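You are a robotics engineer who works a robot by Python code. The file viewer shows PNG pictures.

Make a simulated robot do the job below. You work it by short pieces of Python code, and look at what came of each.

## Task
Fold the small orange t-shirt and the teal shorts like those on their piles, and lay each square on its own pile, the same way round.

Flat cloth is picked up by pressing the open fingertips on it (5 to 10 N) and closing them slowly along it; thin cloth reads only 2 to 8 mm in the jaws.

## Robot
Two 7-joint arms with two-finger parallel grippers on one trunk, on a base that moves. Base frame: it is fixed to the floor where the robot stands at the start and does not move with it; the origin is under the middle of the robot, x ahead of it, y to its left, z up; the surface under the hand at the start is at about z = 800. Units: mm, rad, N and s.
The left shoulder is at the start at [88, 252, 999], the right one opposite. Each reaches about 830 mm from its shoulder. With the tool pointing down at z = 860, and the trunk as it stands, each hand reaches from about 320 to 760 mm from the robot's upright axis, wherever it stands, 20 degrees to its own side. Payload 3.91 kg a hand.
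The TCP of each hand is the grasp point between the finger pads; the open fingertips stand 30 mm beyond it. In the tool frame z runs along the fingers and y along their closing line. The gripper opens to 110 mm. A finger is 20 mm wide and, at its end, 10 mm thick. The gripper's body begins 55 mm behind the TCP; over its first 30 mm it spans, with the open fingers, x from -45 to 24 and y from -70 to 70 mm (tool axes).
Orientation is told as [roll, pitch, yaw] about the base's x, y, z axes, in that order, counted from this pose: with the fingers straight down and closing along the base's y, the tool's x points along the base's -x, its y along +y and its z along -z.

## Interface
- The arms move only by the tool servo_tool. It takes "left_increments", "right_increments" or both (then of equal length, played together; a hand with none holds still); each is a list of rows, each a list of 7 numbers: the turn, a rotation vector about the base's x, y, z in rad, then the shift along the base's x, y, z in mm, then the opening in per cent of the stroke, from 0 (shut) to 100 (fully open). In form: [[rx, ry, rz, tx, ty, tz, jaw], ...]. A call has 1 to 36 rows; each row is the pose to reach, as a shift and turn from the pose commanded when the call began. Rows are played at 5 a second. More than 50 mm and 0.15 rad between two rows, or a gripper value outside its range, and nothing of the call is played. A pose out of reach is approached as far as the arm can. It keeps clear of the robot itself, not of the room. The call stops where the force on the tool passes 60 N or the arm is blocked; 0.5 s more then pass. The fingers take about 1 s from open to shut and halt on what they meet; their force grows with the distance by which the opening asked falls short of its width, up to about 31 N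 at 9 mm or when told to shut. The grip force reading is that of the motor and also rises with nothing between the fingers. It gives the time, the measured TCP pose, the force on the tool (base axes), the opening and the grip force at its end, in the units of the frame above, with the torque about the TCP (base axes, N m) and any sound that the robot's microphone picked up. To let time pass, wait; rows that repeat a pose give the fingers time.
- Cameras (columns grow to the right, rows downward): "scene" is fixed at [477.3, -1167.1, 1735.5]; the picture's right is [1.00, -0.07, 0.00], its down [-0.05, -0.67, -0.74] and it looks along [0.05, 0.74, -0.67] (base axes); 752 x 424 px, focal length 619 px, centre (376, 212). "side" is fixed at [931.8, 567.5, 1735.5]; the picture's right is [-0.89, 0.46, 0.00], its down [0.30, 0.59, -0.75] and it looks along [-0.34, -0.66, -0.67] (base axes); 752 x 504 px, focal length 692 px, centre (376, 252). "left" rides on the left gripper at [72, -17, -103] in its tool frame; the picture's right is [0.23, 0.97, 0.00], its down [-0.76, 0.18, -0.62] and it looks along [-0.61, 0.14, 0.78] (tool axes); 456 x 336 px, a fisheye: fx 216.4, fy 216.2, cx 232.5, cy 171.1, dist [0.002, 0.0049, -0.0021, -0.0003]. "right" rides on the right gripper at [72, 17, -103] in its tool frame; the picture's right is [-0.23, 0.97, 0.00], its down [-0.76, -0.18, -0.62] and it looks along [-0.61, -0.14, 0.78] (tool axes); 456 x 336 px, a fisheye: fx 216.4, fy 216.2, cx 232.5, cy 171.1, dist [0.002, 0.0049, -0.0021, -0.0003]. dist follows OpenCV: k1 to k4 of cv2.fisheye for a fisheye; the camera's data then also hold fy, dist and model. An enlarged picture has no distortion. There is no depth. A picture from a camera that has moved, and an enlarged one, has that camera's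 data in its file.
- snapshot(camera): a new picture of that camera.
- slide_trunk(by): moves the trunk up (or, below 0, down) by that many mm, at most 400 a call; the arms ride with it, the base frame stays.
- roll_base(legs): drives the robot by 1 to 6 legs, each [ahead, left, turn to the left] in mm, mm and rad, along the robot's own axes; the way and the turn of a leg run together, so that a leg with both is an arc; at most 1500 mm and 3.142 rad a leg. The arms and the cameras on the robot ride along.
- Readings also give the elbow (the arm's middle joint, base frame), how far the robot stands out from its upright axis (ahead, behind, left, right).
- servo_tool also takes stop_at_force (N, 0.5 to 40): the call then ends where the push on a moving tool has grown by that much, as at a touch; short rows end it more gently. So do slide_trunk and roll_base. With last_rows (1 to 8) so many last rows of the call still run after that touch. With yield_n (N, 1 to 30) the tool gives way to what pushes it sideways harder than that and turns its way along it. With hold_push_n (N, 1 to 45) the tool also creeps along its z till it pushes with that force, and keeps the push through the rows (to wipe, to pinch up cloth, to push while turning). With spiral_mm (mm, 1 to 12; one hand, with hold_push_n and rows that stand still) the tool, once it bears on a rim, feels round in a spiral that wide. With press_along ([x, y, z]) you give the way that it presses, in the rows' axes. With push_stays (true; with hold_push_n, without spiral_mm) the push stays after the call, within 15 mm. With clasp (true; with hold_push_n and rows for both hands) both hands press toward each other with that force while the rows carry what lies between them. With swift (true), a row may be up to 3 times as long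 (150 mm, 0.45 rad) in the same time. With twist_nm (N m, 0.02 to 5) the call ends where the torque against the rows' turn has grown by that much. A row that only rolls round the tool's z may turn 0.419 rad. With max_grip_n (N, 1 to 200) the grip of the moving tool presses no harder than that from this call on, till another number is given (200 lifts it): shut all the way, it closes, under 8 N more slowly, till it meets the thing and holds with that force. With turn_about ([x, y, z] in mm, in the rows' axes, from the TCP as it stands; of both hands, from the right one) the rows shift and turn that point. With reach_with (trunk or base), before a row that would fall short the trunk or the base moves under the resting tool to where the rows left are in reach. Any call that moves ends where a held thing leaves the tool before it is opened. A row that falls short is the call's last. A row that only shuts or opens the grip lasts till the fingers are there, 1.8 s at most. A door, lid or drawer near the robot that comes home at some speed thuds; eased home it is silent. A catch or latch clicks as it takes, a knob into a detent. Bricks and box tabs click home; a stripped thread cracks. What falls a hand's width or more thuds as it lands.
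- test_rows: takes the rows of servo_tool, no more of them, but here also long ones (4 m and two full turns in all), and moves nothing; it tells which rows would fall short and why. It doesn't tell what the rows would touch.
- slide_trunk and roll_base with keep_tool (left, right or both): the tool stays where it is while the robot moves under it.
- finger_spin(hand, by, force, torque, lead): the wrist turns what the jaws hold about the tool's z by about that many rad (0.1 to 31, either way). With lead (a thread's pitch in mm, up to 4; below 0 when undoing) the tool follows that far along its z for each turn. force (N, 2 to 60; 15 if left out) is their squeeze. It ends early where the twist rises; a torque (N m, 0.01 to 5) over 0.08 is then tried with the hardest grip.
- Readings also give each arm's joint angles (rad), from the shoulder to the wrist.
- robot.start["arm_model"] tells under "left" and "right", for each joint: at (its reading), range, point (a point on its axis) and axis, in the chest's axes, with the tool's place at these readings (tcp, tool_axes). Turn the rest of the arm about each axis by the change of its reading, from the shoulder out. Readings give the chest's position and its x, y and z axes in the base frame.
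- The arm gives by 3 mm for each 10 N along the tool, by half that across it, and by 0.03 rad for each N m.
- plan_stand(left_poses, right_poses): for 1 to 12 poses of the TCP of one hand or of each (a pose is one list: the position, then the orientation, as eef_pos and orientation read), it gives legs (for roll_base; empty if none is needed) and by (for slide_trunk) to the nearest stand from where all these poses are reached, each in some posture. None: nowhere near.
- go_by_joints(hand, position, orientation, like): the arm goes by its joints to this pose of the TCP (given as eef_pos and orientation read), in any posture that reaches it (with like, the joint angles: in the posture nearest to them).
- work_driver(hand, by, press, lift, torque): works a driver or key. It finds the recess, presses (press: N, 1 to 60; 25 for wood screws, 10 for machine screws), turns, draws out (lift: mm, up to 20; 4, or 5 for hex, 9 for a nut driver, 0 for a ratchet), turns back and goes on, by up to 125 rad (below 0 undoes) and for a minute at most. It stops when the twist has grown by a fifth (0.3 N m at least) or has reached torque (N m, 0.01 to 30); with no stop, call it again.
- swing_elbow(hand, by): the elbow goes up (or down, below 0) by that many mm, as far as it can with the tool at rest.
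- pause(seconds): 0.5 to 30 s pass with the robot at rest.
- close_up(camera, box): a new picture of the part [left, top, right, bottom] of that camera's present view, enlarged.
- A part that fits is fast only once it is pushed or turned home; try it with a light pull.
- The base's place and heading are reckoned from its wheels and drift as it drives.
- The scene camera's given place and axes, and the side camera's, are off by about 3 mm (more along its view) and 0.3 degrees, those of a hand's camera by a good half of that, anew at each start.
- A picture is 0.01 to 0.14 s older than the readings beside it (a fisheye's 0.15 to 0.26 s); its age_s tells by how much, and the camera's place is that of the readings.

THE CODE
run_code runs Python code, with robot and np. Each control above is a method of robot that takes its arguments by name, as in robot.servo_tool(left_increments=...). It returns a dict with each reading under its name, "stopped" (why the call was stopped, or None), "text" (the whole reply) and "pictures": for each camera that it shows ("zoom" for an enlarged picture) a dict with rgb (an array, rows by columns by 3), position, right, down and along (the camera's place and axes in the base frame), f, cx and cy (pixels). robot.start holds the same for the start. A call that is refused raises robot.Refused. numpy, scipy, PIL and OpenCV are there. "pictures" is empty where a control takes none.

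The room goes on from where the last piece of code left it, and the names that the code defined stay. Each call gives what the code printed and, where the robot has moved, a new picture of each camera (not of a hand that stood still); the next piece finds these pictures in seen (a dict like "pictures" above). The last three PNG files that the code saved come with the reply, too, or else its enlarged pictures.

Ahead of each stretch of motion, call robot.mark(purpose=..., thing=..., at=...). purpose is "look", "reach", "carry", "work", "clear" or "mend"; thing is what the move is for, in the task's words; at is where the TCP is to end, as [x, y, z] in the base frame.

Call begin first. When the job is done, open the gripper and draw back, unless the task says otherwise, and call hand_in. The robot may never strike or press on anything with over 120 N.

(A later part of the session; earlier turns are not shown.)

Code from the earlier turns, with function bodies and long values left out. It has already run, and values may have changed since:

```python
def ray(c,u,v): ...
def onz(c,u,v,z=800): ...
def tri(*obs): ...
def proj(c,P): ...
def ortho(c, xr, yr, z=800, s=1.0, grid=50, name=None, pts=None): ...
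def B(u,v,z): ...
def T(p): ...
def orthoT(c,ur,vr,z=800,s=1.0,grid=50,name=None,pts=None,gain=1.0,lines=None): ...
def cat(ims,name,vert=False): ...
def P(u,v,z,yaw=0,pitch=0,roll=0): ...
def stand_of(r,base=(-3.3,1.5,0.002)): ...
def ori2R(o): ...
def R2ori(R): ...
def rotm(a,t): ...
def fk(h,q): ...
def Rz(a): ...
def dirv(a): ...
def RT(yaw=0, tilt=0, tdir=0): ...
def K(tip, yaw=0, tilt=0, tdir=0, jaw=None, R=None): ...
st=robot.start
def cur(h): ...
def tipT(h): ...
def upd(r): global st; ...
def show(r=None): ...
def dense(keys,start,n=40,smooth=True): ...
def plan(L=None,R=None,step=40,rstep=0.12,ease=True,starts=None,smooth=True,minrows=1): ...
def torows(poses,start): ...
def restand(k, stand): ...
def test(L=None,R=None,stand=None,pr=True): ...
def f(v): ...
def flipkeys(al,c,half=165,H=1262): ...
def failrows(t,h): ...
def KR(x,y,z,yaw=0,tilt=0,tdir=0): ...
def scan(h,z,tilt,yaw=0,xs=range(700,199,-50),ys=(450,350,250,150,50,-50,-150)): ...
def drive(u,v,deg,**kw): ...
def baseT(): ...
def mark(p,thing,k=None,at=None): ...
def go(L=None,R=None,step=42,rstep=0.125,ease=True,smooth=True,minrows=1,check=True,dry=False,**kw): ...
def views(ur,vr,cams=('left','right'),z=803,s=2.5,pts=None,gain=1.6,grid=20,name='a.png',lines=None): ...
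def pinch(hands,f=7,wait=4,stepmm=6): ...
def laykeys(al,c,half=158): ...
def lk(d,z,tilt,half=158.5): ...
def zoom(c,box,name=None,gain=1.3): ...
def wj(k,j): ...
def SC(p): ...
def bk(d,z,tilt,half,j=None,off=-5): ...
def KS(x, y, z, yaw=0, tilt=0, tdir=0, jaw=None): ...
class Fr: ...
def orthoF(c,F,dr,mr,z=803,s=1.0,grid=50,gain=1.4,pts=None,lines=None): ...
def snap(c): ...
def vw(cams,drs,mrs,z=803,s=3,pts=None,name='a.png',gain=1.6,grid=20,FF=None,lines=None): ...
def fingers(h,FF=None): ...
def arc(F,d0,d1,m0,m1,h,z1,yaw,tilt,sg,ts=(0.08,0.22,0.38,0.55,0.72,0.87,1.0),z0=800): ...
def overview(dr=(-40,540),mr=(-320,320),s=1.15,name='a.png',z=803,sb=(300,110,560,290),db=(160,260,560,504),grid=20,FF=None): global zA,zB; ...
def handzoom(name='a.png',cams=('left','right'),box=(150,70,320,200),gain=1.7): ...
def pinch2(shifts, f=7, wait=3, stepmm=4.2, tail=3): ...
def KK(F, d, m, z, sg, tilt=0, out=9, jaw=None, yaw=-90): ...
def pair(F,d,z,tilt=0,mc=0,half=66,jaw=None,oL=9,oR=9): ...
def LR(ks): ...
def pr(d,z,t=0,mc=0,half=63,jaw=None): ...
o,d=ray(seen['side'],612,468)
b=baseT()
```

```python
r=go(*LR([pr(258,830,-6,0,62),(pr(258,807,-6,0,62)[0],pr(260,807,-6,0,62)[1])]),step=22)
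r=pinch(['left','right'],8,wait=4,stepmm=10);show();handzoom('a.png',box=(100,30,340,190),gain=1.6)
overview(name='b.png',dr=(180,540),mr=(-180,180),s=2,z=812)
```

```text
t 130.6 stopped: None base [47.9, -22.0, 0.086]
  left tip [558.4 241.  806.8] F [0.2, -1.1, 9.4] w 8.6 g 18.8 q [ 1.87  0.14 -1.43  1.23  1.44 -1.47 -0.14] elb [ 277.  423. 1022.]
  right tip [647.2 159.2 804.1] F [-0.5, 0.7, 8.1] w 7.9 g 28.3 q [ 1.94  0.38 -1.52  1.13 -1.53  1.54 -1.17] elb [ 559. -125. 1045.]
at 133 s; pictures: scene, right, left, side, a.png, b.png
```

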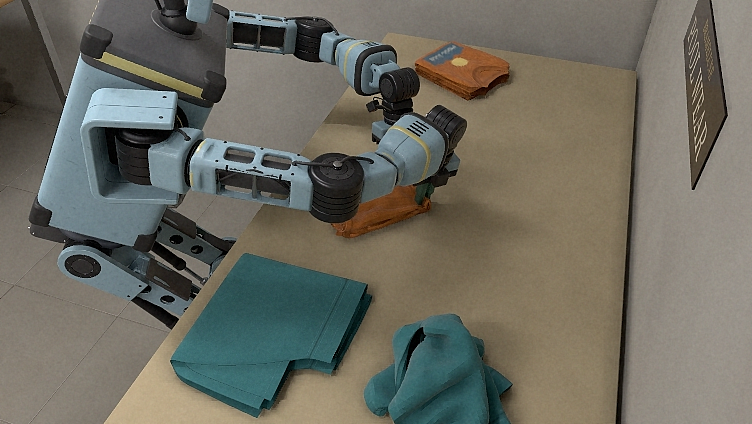

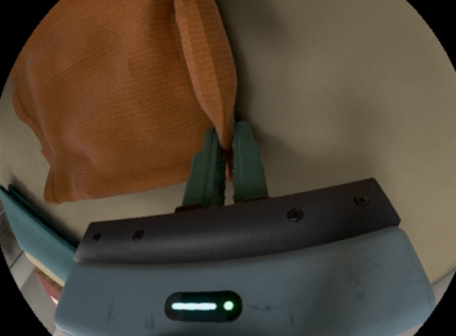

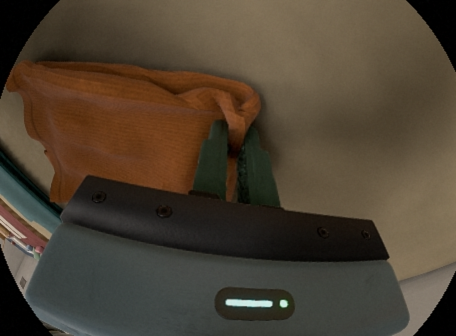

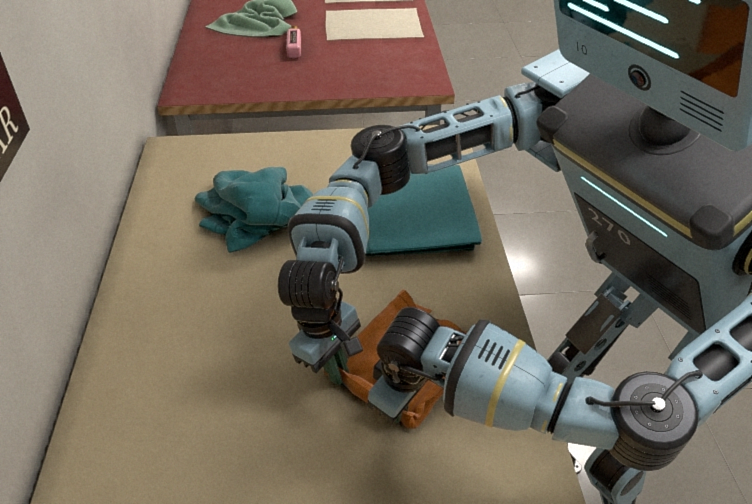

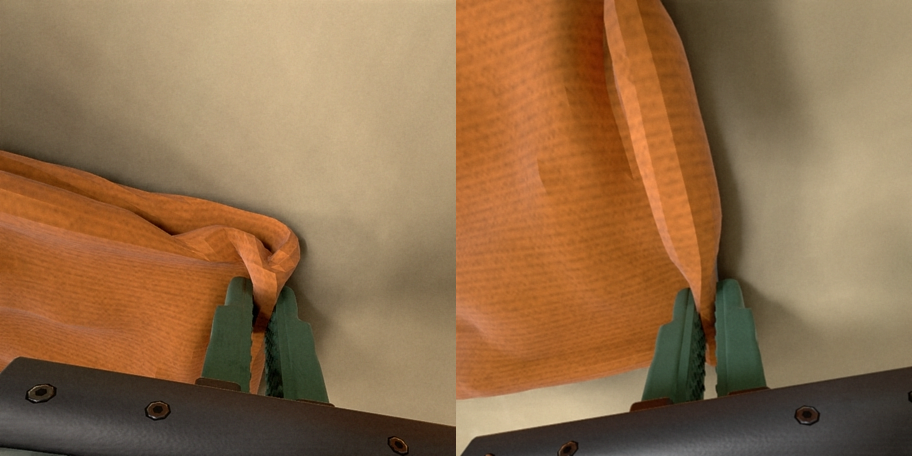

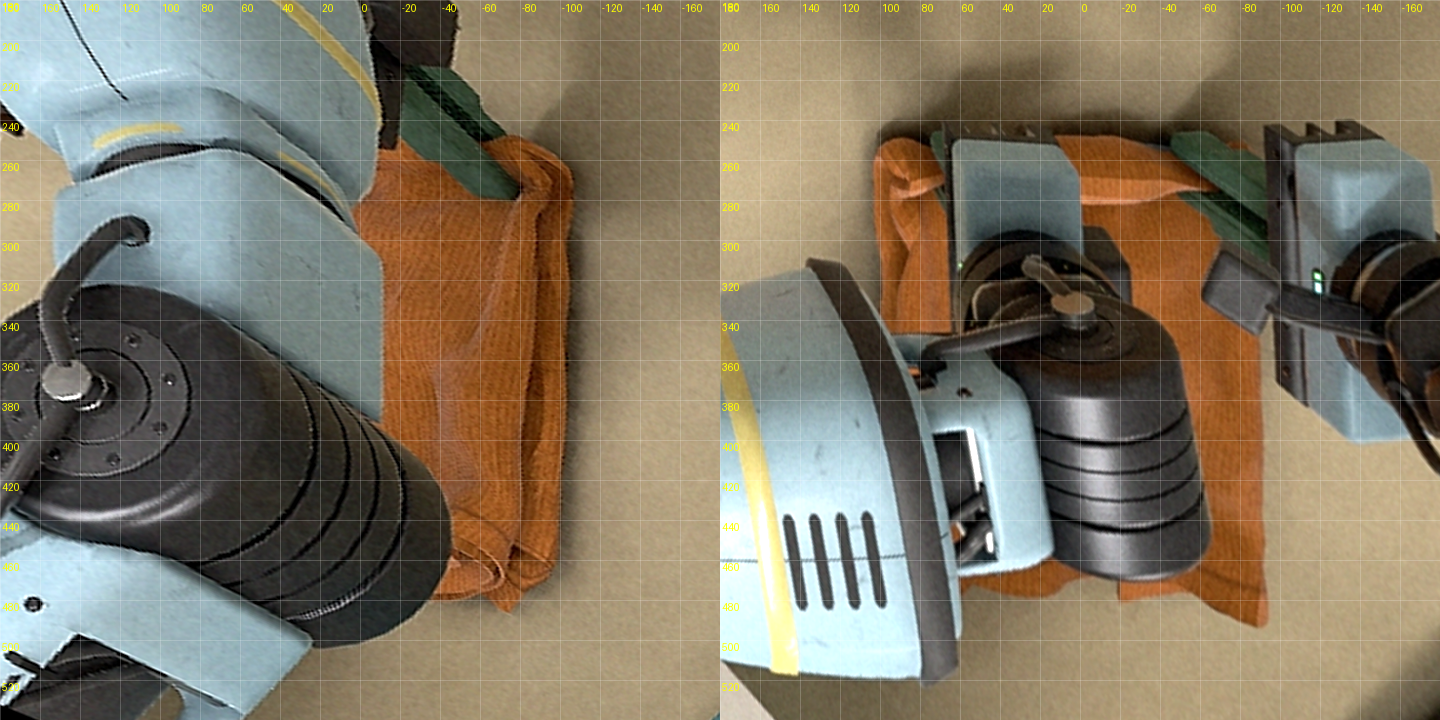

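```python
mark('carry','small orange t-shirt',pr(300,1085,20,0,62)[0])
r=go(*LR([pr(259,825,-5,0,62),pr(275,900,2,0,62),pr(300,1000,12,0,62),pr(305,1085,22,0,62)]),step=28);show()
zoom('scene',(300,60,520,230),'a.png',1.4);zoom('side',(250,280,520,480),'b.png',1.4);handzoom('c.png',box=(60,0,340,200),gain=1.6)
```

```text
t 136.7 stopped: None base [47.9, -22.1, 0.086]
  left tip [ 526.8  208.9 1080.6] F [1.1, -1.4, -0.1] w 7.6 g 15.6 q [ 2.41  0.1  -1.36  1.55  1.48 -1.77  0.19] elb [ 274.  407. 1203.]
  right tip [ 619.4  124.8 1080.6] F [-0.6, 1.8, -0.7] w 6.8 g 25.1 q [ 2.3   0.7  -1.26  1.72 -1.48  1.59 -0.9 ] elb [ 561. -236. 1156.]
at 139 s; pictures: scene, right, left, side, a.png, b.png, c.png
```

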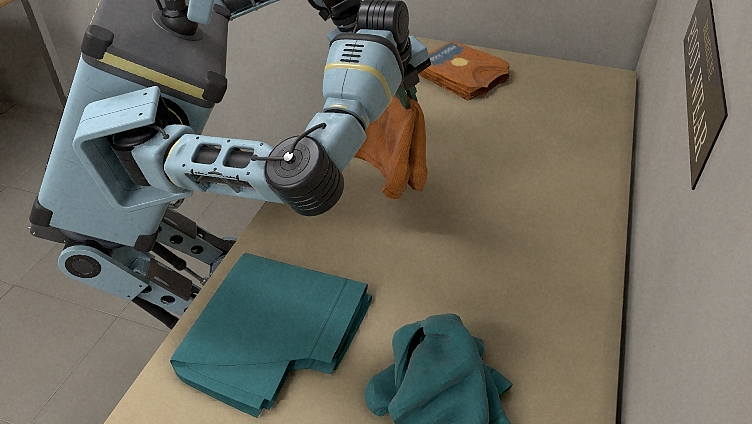

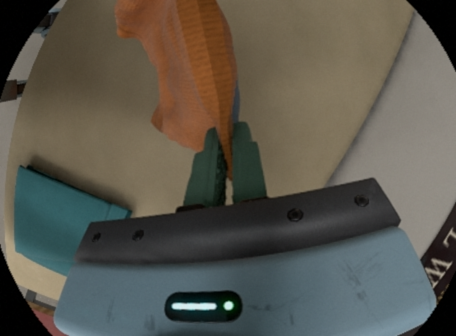

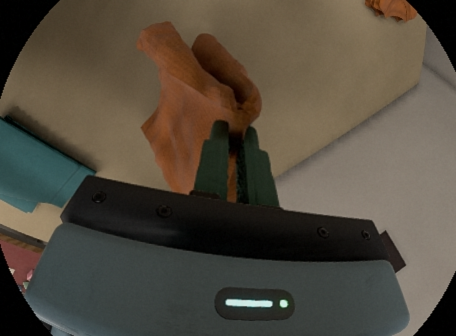

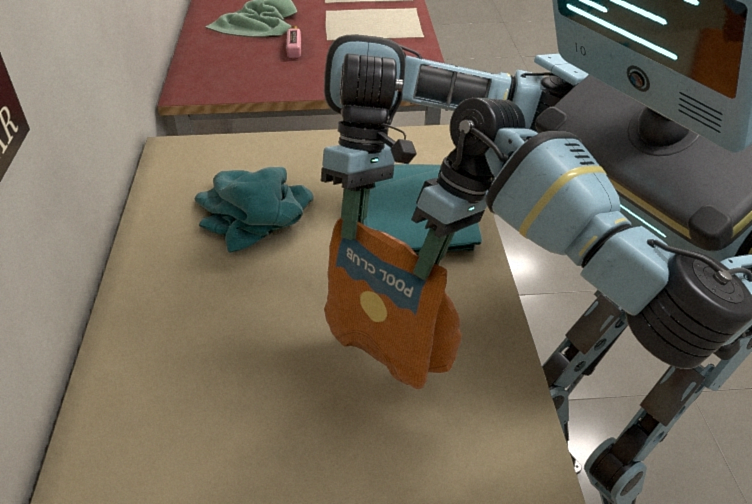

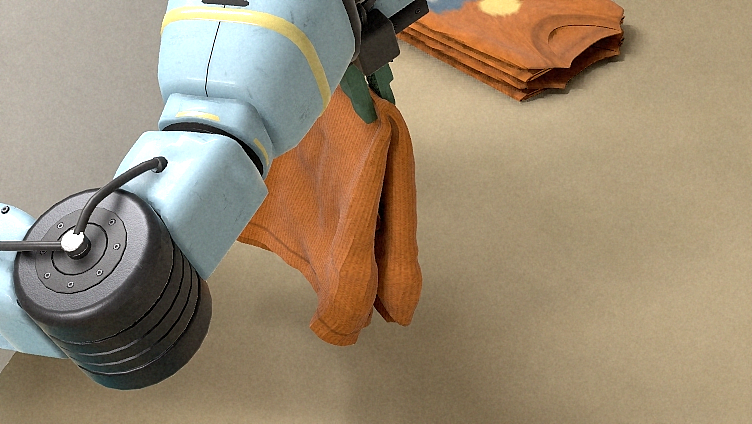

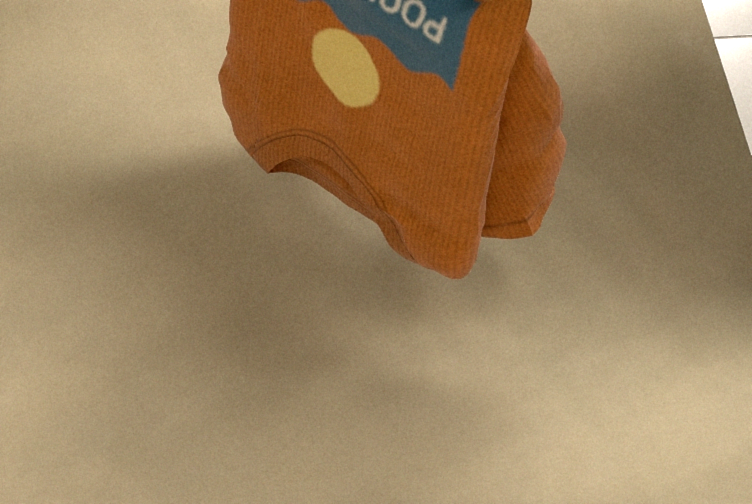

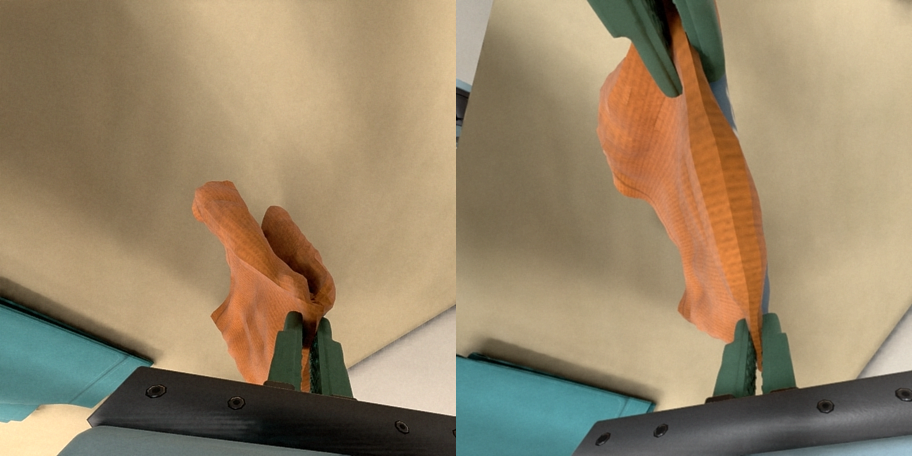

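```python
show()
print('collar-half corner',T(tri((snap('scene'),419,190),(snap('side'),333,343))[0]))
FP=Fr((714,729),-24)
def pp(d,z,t=25,mc=0,half=62,jaw=None): return pair(FP,d,z,t,mc,half,jaw,8,8)
path=[pp(-60,1085),pp(-100,1048),pp(-60,1025),pp(-10,1015),pp(50,990),pp(110,940),pp(165,885),pp(207,842,28),pp(250,880,10)]
for sd in[(130,640,5),(110,660,5),(120,680,0),(100,700,0),(120,720,-5),(110,630,10)]: test(*LR(path),sd)
```

```text
t 136.7 stopped: None base [47.9, -22.1, 0.086]
  left tip [ 526.8  208.9 1080.6] F [1.1, -1.4, -0.1] w 7.6 g 15.6 q [ 2.41  0.1  -1.36  1.55  1.48 -1.77  0.19] elb [ 274.  407. 1203.]
  right tip [ 619.4  124.8 1080.6] F [-0.6, 1.8, -0.7] w 6.8 g 25.1 q [ 2.3   0.7  -1.26  1.72 -1.48  1.59 -0.9 ] elb [ 561. -236. 1156.]
collar-half corner [650.26467382 128.13583753 860.24047875]
(130, 640, 5) every row is in reach
(110, 660, 5) every row is in reach
(120, 680, 0) every row is in reach
(100, 700, 0) every row is in reach
(120, 720, -5) every row is in reach
(110, 630, 10) left hand would fall short: row 2 (row 2: the arm is stretched; short by 5.0 mm and 0.0 rad; another posture of the arm reaches the last pose; with reach_with the robot looks for a place from which the rows are in reach)
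at 139 s; pictures: scene, side
```

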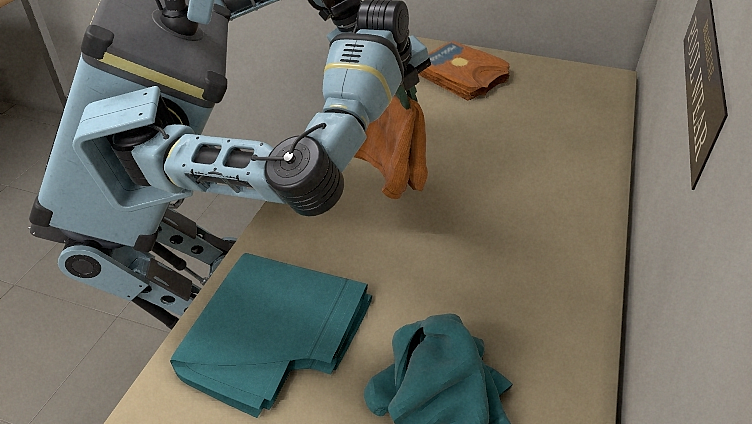

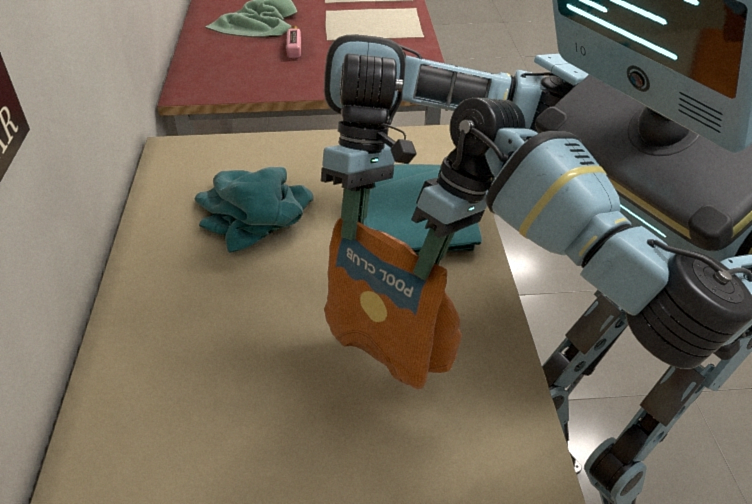

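```python
mark('carry','small orange t-shirt',pp(207,842)[0])
r=drive(125,660,3);print(r['stopped'],baseT())
cm=(tipT('left')+tipT('right'))/2;ce=FP.t(-70,0,1080);Fm=Fr((cm+ce)/2,0)
r=go(*LR([pair(Fm,0,1082,24,0,62,None,8,8),pp(-70,1080)]),step=30,rstep=0.1);show()
cat([orthoF(seen[c],FP,(-80,320),(-200,200),z=827,s=1.8,grid=20,gain=1.6) for c in('left','right')],'a.png')
```

```text
None [111.7 673.1   3.8]
t 147.7 stopped: None base [365.9, 576.1, -0.335]
  left tip [ 803.   758.1 1079.5] F [0.0, -0.6, 0.1] w 7.2 g 14.4 q [ 2.29  0.16 -1.26  0.87  1.53 -1.49 -1.35] elb [ 486.  974. 1166.]
  right tip [ 752.5  644.9 1080.3] F [0.2, 0.5, -0.4] w 6.5 g 24.4 q [ 2.39  0.24 -1.44  1.3  -1.78  1.68 -0.1 ] elb [ 513.  395. 1191.]
at 148 s; pictures: scene, right, left, side, a.png
```

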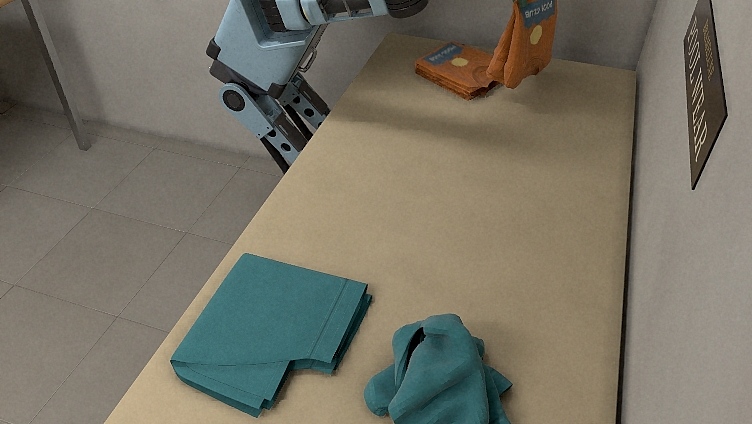

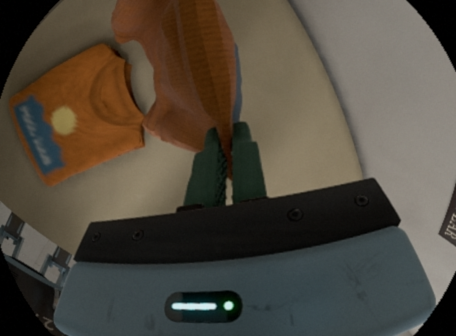

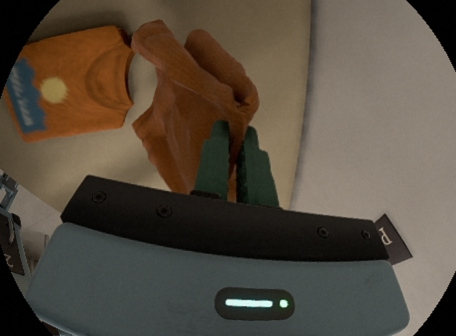

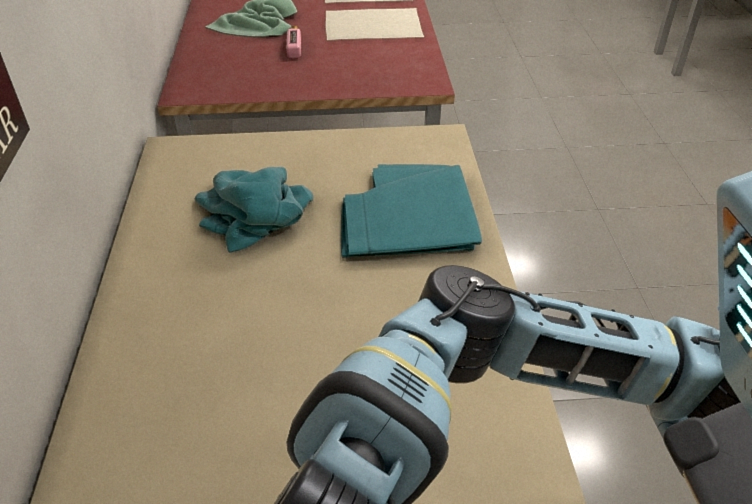

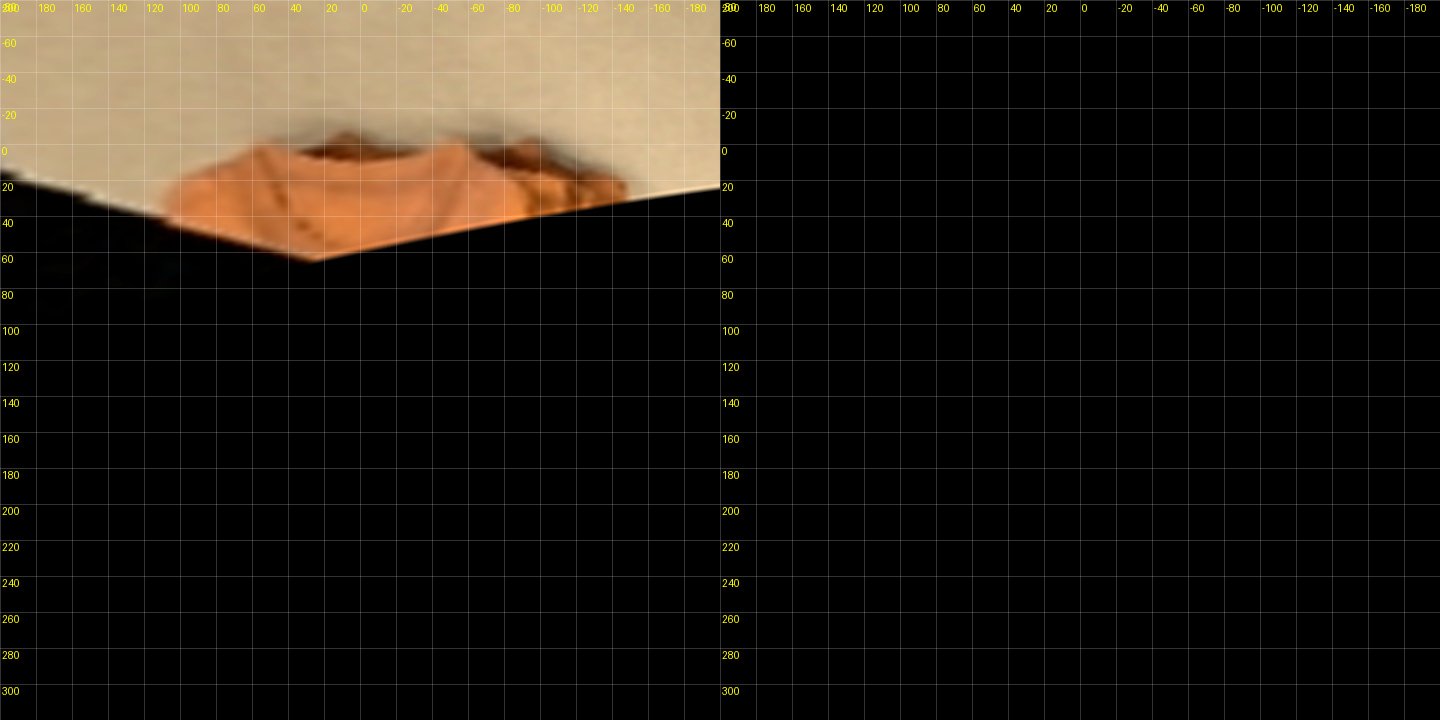

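```python
zl=zoom('left',(0,10,170,160));zr=zoom('right',(0,30,170,200))
cat([orthoF(c,FP,(-80,320),(-200,200),z=827,s=1.8,grid=20,gain=1.6) for c in(zl,zr)],'a.png')
zsP=zoom('scene',(400,0,580,110),'b.png',1.4)
p,e=tri((seen['left'],54,90),(seen['right'],64,121));print('sun',FP.fb(p),e)
```

```text
sun [139.6 -13.6 815.9] [0.9, 0.9]
at 154 s; pictures: a.png, b.png
```

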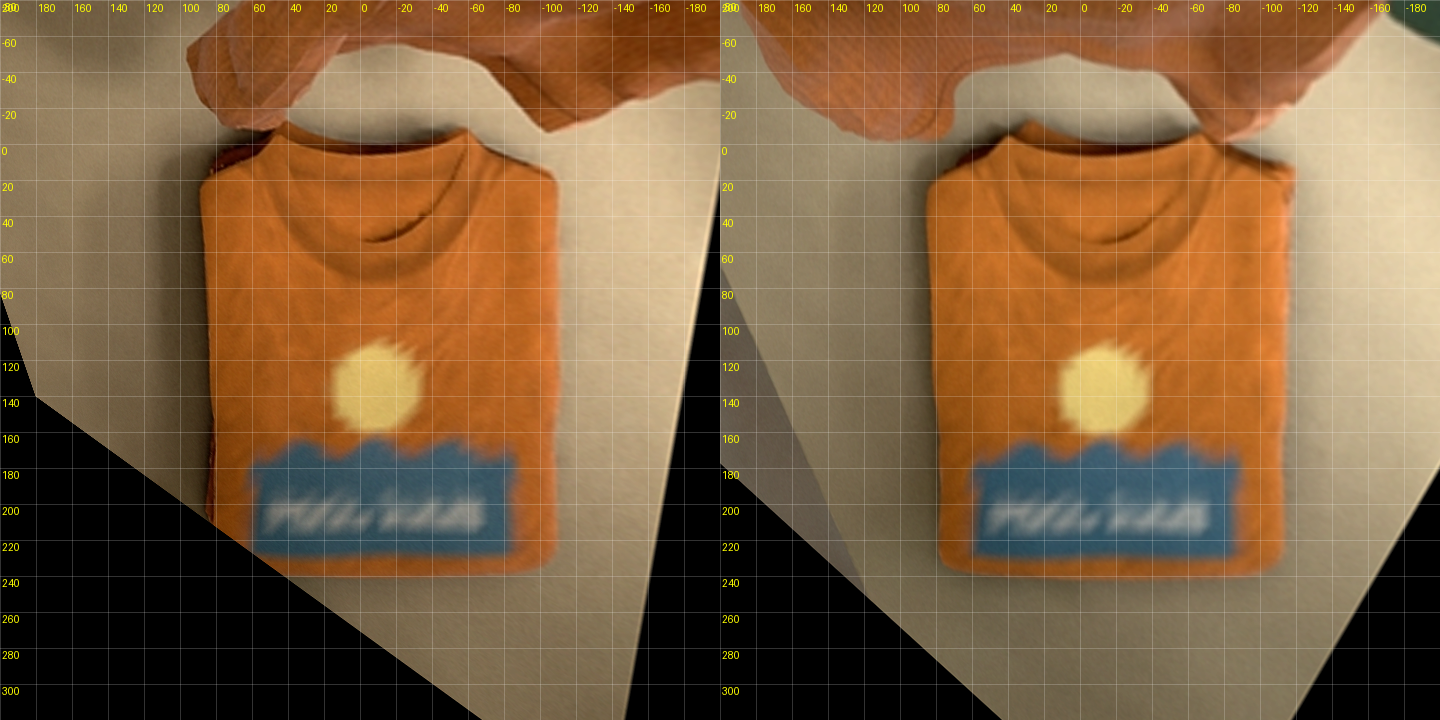

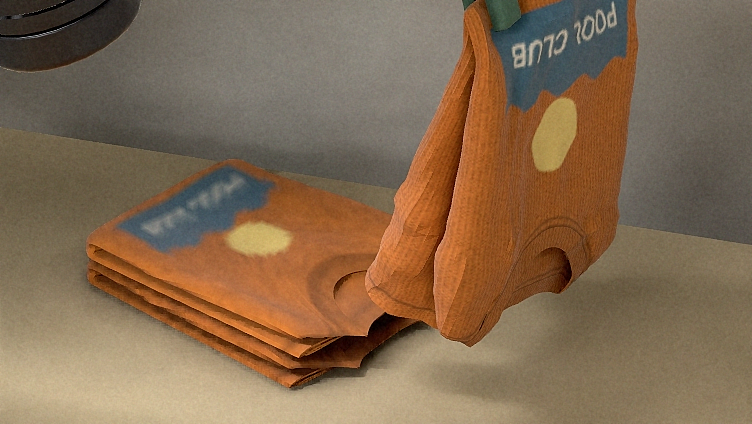

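```python
FP=Fr(FP.t(-5,-12,0),-24)
p,e=tri((seen['left'],133,127),(seen['right'],145,122));print('hem right corner',FP.fb(p),e)
p,e=tri((seen['right'],145,122),(zsP,368,292));print('hem right corner',FP.fb(p),e)
print(FP.f(tipT('left')),FP.f(tipT('right')))
path=[pp(-100,1062),pp(-98,1035),pp(-60,1018),pp(-5,1008),pp(50,985),pp(110,938)]
go(*LR(path),step=22,dry=True)
```

```text
hem right corner [-5.000e-01 -5.380e+01  8.869e+02] [1.1, 1.1]
hem right corner [ -2.1 -56.8 862.5] [2.2, 2.2]
[ -64.5   74.8 1079.5] [ -64.4  -49.2 1080.3]
TEST 16 every row is in reach
at 156 s; pictures: scene, side
```

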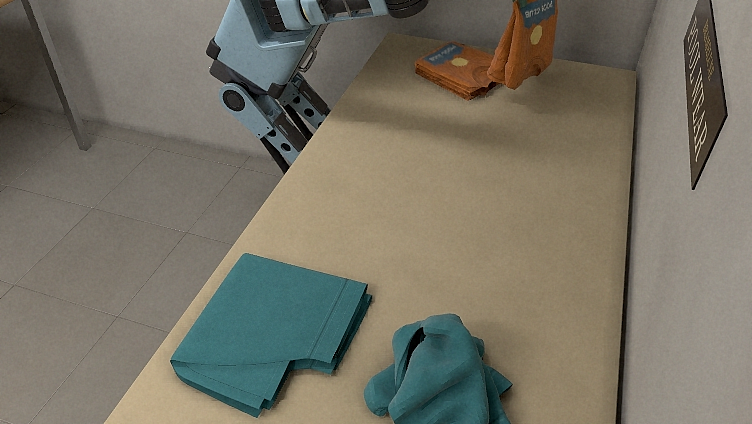

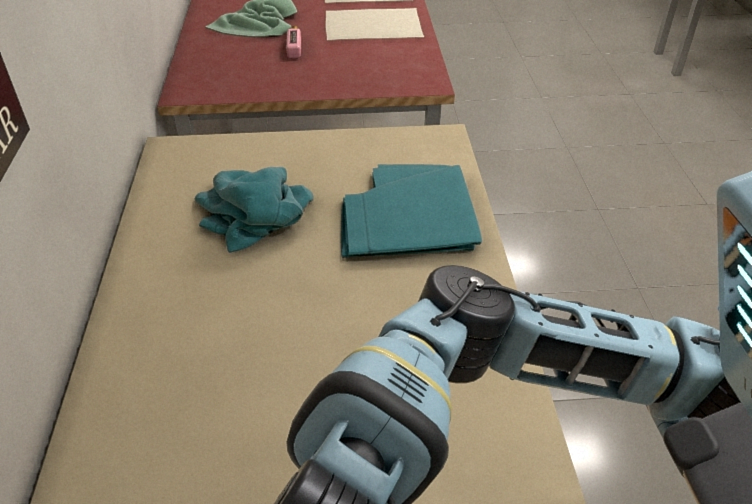

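```python
path=[pp(-100,1060),pp(-98,1040),pp(-70,1026),pp(-35,1016),pp(10,1006),pp(55,982)]
r=go(*LR(path),step=22);show()
zsP=zoom('scene',(400,0,580,120),'a.png',1.4);handzoom('b.png',box=(20,0,300,200),gain=1.6)
```

```text
STOPPED stopped in row 10 (left hand): the arm was blocked (forearm on something outside); the commanded pose is now the measured one
t 158.3 stopped: stopped in row 10 (left hand): the arm was blocked (forearm on something outside); the commanded pose is now the measured one base [365.9, 576.1, -0.335]
  left tip [ 739.3  769.5 1008.9] F [-0.1, -0.5, -0.1] w 7.2 g 14.4 q [ 2.14  0.41 -1.3   1.42  1.47 -1.42 -1.08] elb [ 472. 1056. 1117.]
  right tip [ 688.6  657.9 1007.4] F [0.0, 0.1, -0.3] w 6.5 g 24.4 q [ 2.28  0.31 -1.47  1.65 -1.84  1.67  0.18] elb [ 519.  372. 1157.]
at 159 s; pictures: scene, right, left, side, a.png, b.png
```

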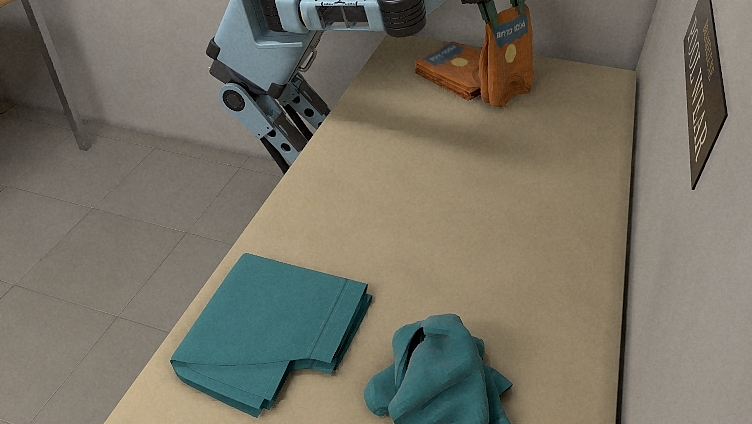

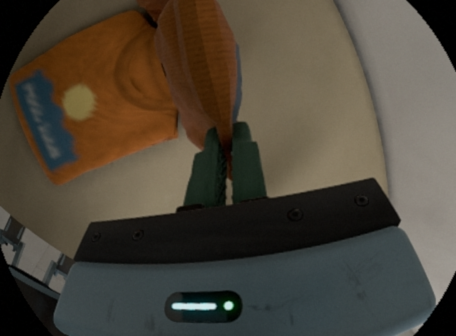

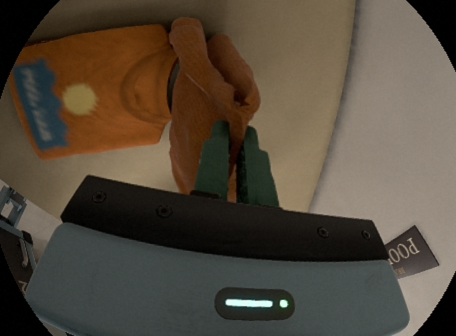

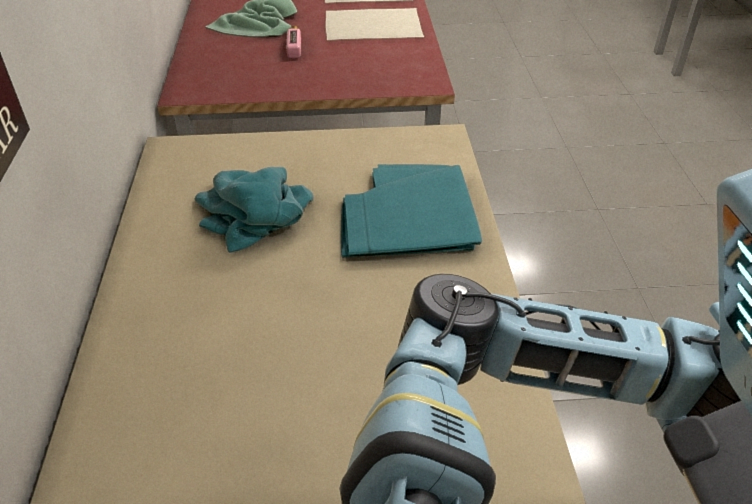

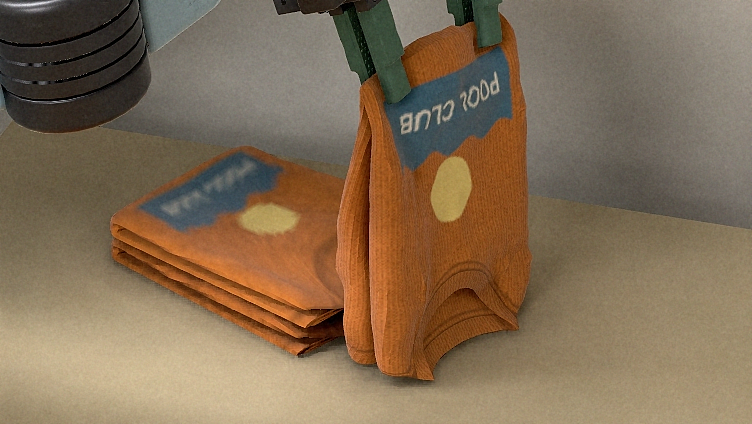

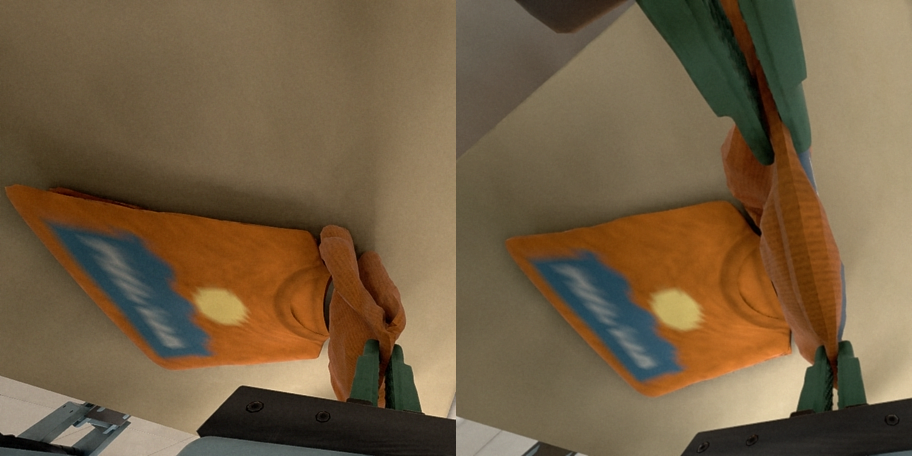

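```python
def elbow_vmax(k,stand,h='left',zs=1095):
    sg=1 if h=='left' else -1
    sh=np.array([stand[0],stand[1],zs])+dirv(stand[2])*70+dirv(stand[2]+90)*252*sg
    w=T(k[0]-190*k[1][:,2]);D=np.linalg.norm(w-sh);e=(w-sh)/D
    x=(334**2-309**2+D*D)/(2*D);rr=np.sqrt(max(334**2-x*x,0));c=sh+e*x
    return round(D),round(c[1]+rr*np.sqrt(1-e[1]**2))
def pq(d,z,t,jaw=None,mc=0): return pair(FP,d,z,t,mc,62,jaw,5,11)
path=[pq(55,982,22),pq(110,938,17),pq(165,885,13),pq(207,842,10),pq(240,835,0)]
print('now',elbow_vmax(cur('left'),baseT()))
for sd in[(145,505,35),(140,520,32),(130,490,35)]:
    print(sd,elbow_vmax(cur('left'),sd),[elbow_vmax(k[0],sd) for k in path])
    test(*LR([(cur('left'),cur('right'))]+path),sd)
```

```text
now (523, 1062)
(145, 505, 35) (625, 869) [(579, 939), (544, 977), (509, 1009), (487, 1027), (491, 1024)]
(145, 505, 35) every row is in reach
(140, 520, 32) (615, 897) [(568, 960), (532, 996), (497, 1027), (474, 1045), (478, 1042)]
(140, 520, 32) every row is in reach
(130, 490, 35) (642, 807) [(596, 913), (561, 955), (527, 988), (505, 1007), (509, 1004)]
(130, 490, 35) left hand would fall short: row 1 (row 1: the arm would meet the robot's body; short by 8.0 mm and 0.017 rad; another posture of the arm reaches the last pose; with reach_with the robot looks for a place from which the rows are in reach)
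at 159 s; pictures: scene, side
```

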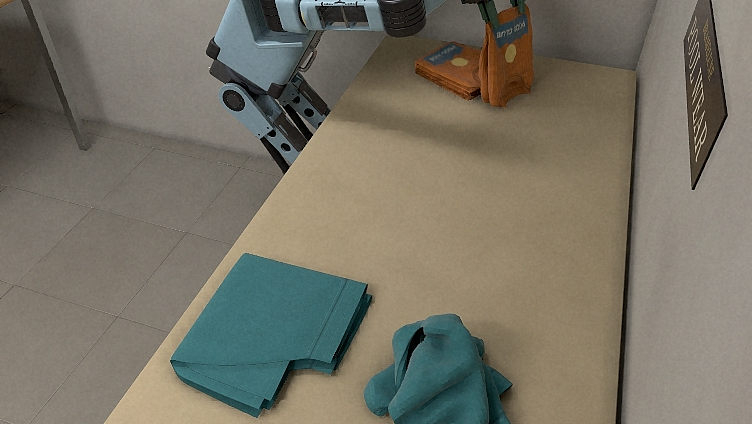

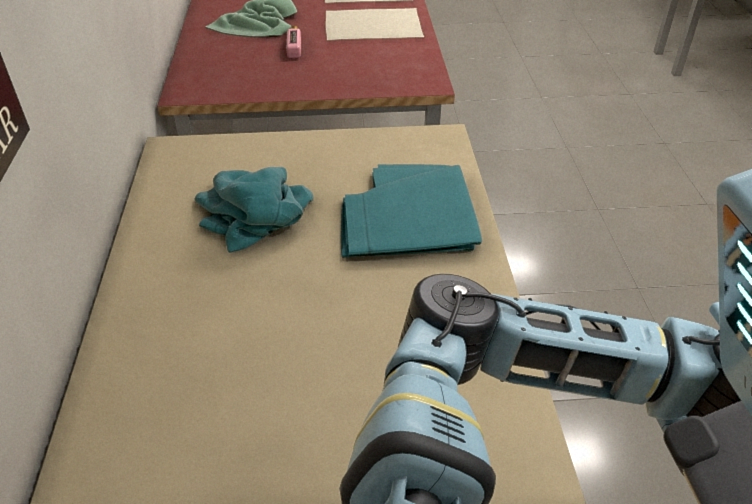

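```python
mark('mend','small orange t-shirt',at=st['left_eef_pos'])
r=drive(147,508,34,keep_tool='both');show();print(baseT(),FP.f(tipT('left')),FP.f(tipT('right')))
print([elbow_vmax(k[0],baseT()) for k in path])
zl=zoom('left',(0,10,190,170));zr=zoom('right',(0,20,190,200))
cat([orthoF(c,FP,(-80,320),(-200,200),z=827,s=1.8,grid=20,gain=1.6) for c in(zl,zr)],'a.png')
zsP=zoom('scene',(400,0,580,120),'b.png',1.4)
```

```text
t 163.7 stopped: None base [326.6, 409.3, 0.192]
  left tip [ 738.   771.8 1008.6] F [0.3, -0.1, 0.0] w 7.2 g 14.8 q [ 2.17 -0.14 -1.22  0.71  1.56 -1.44 -1.77] elb [ 369.  876. 1128.]
  right tip [ 688.3  660.2 1007.9] F [-0.1, 0.0, -0.2] w 6.5 g 24.0 q [ 2.29  0.57 -1.47  1.87 -1.78  1.89  0.63] elb [ 670.  375. 1154.]
[140.7 504.4  34. ] [5.0000e-01 6.0900e+01 1.0086e+03] [ 5.0000e-01 -6.1300e+01  1.0079e+03]
[(578, 940), (543, 978), (509, 1009), (486, 1027), (490, 1024)]
at 165 s; pictures: scene, side, a.png, b.png
```

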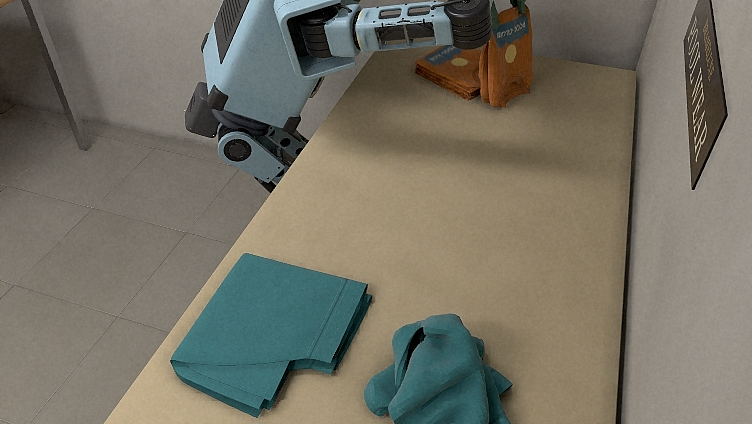

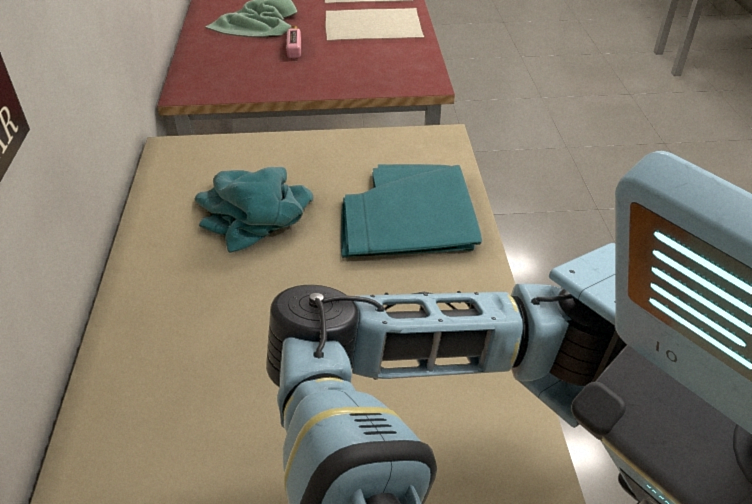

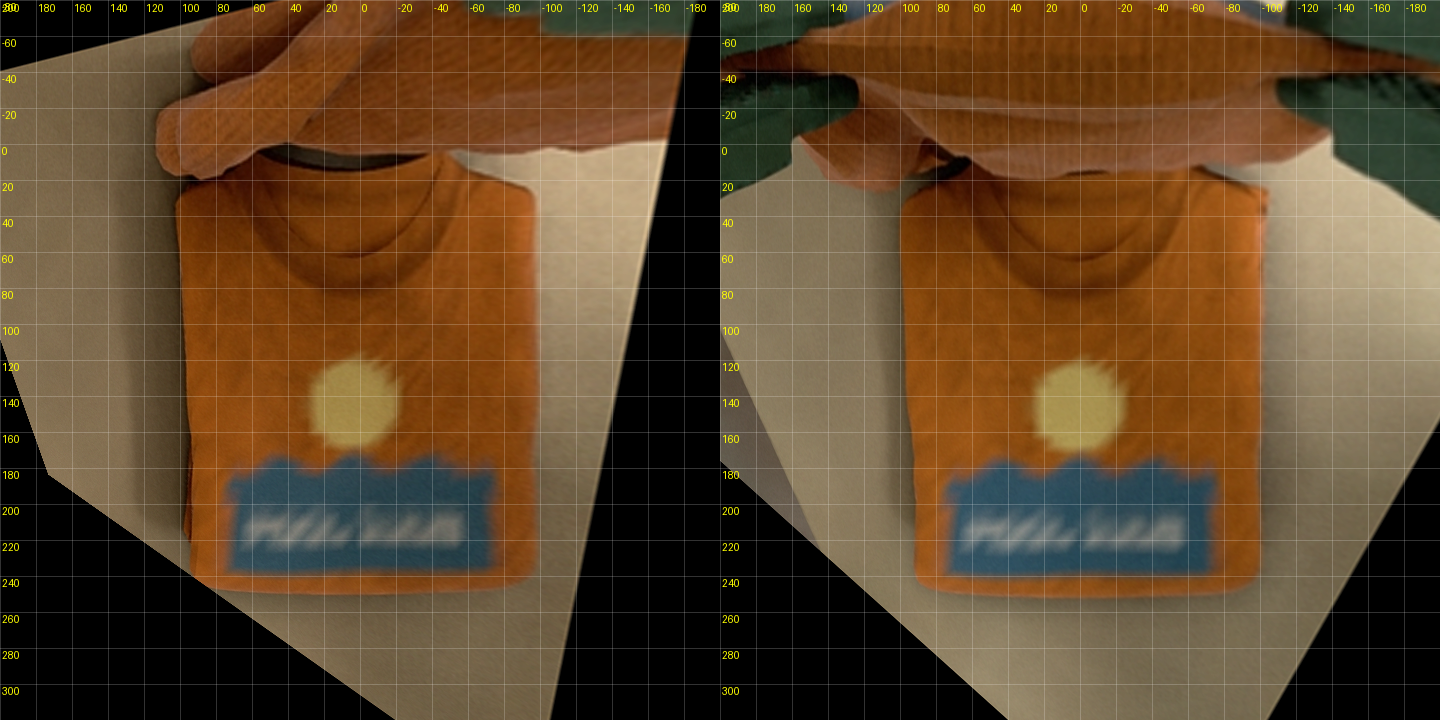

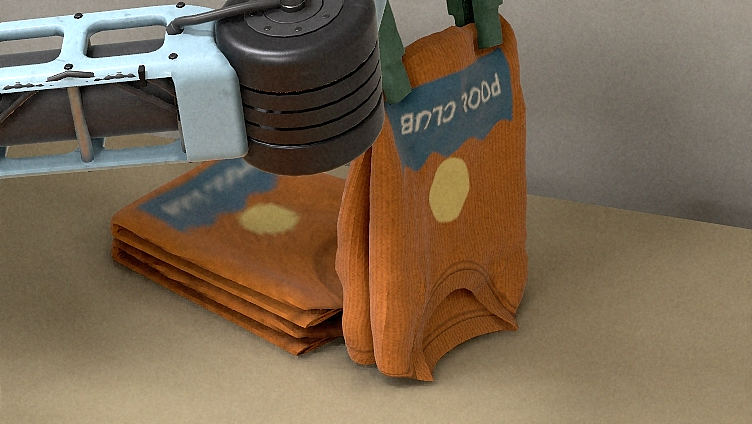

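```python
FP=Fr(FP.t(3,0,0),-24)
mark('carry','small orange t-shirt',pq(207,842,10)[0])
r=go(*LR([pq(55,990,22),pq(112,945,17),pq(165,890,13),pq(192,858,11)]),step=22);show()
def pileview(dr=(-80,320)):
    global zl,zr,zsP
    zl=snap('left');zr=snap('right')
    cat([orthoF(c,FP,dr,(-200,200),z=835,s=1.8,grid=20,gain=1.6) for c in(zl,zr)],'a.png')
    zsP=zoom('scene',(390,10,550,115),'b.png',1.4)
pileview();handzoom('c.png',box=(130,0,400,200),gain=1.6)
```

```text
t 167.9 stopped: None base [326.6, 409.3, 0.192]
  left tip [561.1 851.2 858.2] F [0.6, -0.6, 1.6] w 7.2 g 14.7 q [ 1.9   0.43 -1.37  1.6   1.46 -1.49 -1.44] elb [ 254. 1021. 1040.]
  right tip [510.8 738.4 857.6] F [0.9, -0.2, 0.9] w 6.5 g 24.8 q [ 2.15  0.26 -1.7   2.   -1.82  1.55  1.19] elb [ 646.  477. 1110.]
at 171 s; pictures: scene, right, left, side, a.png, b.png, c.png
```

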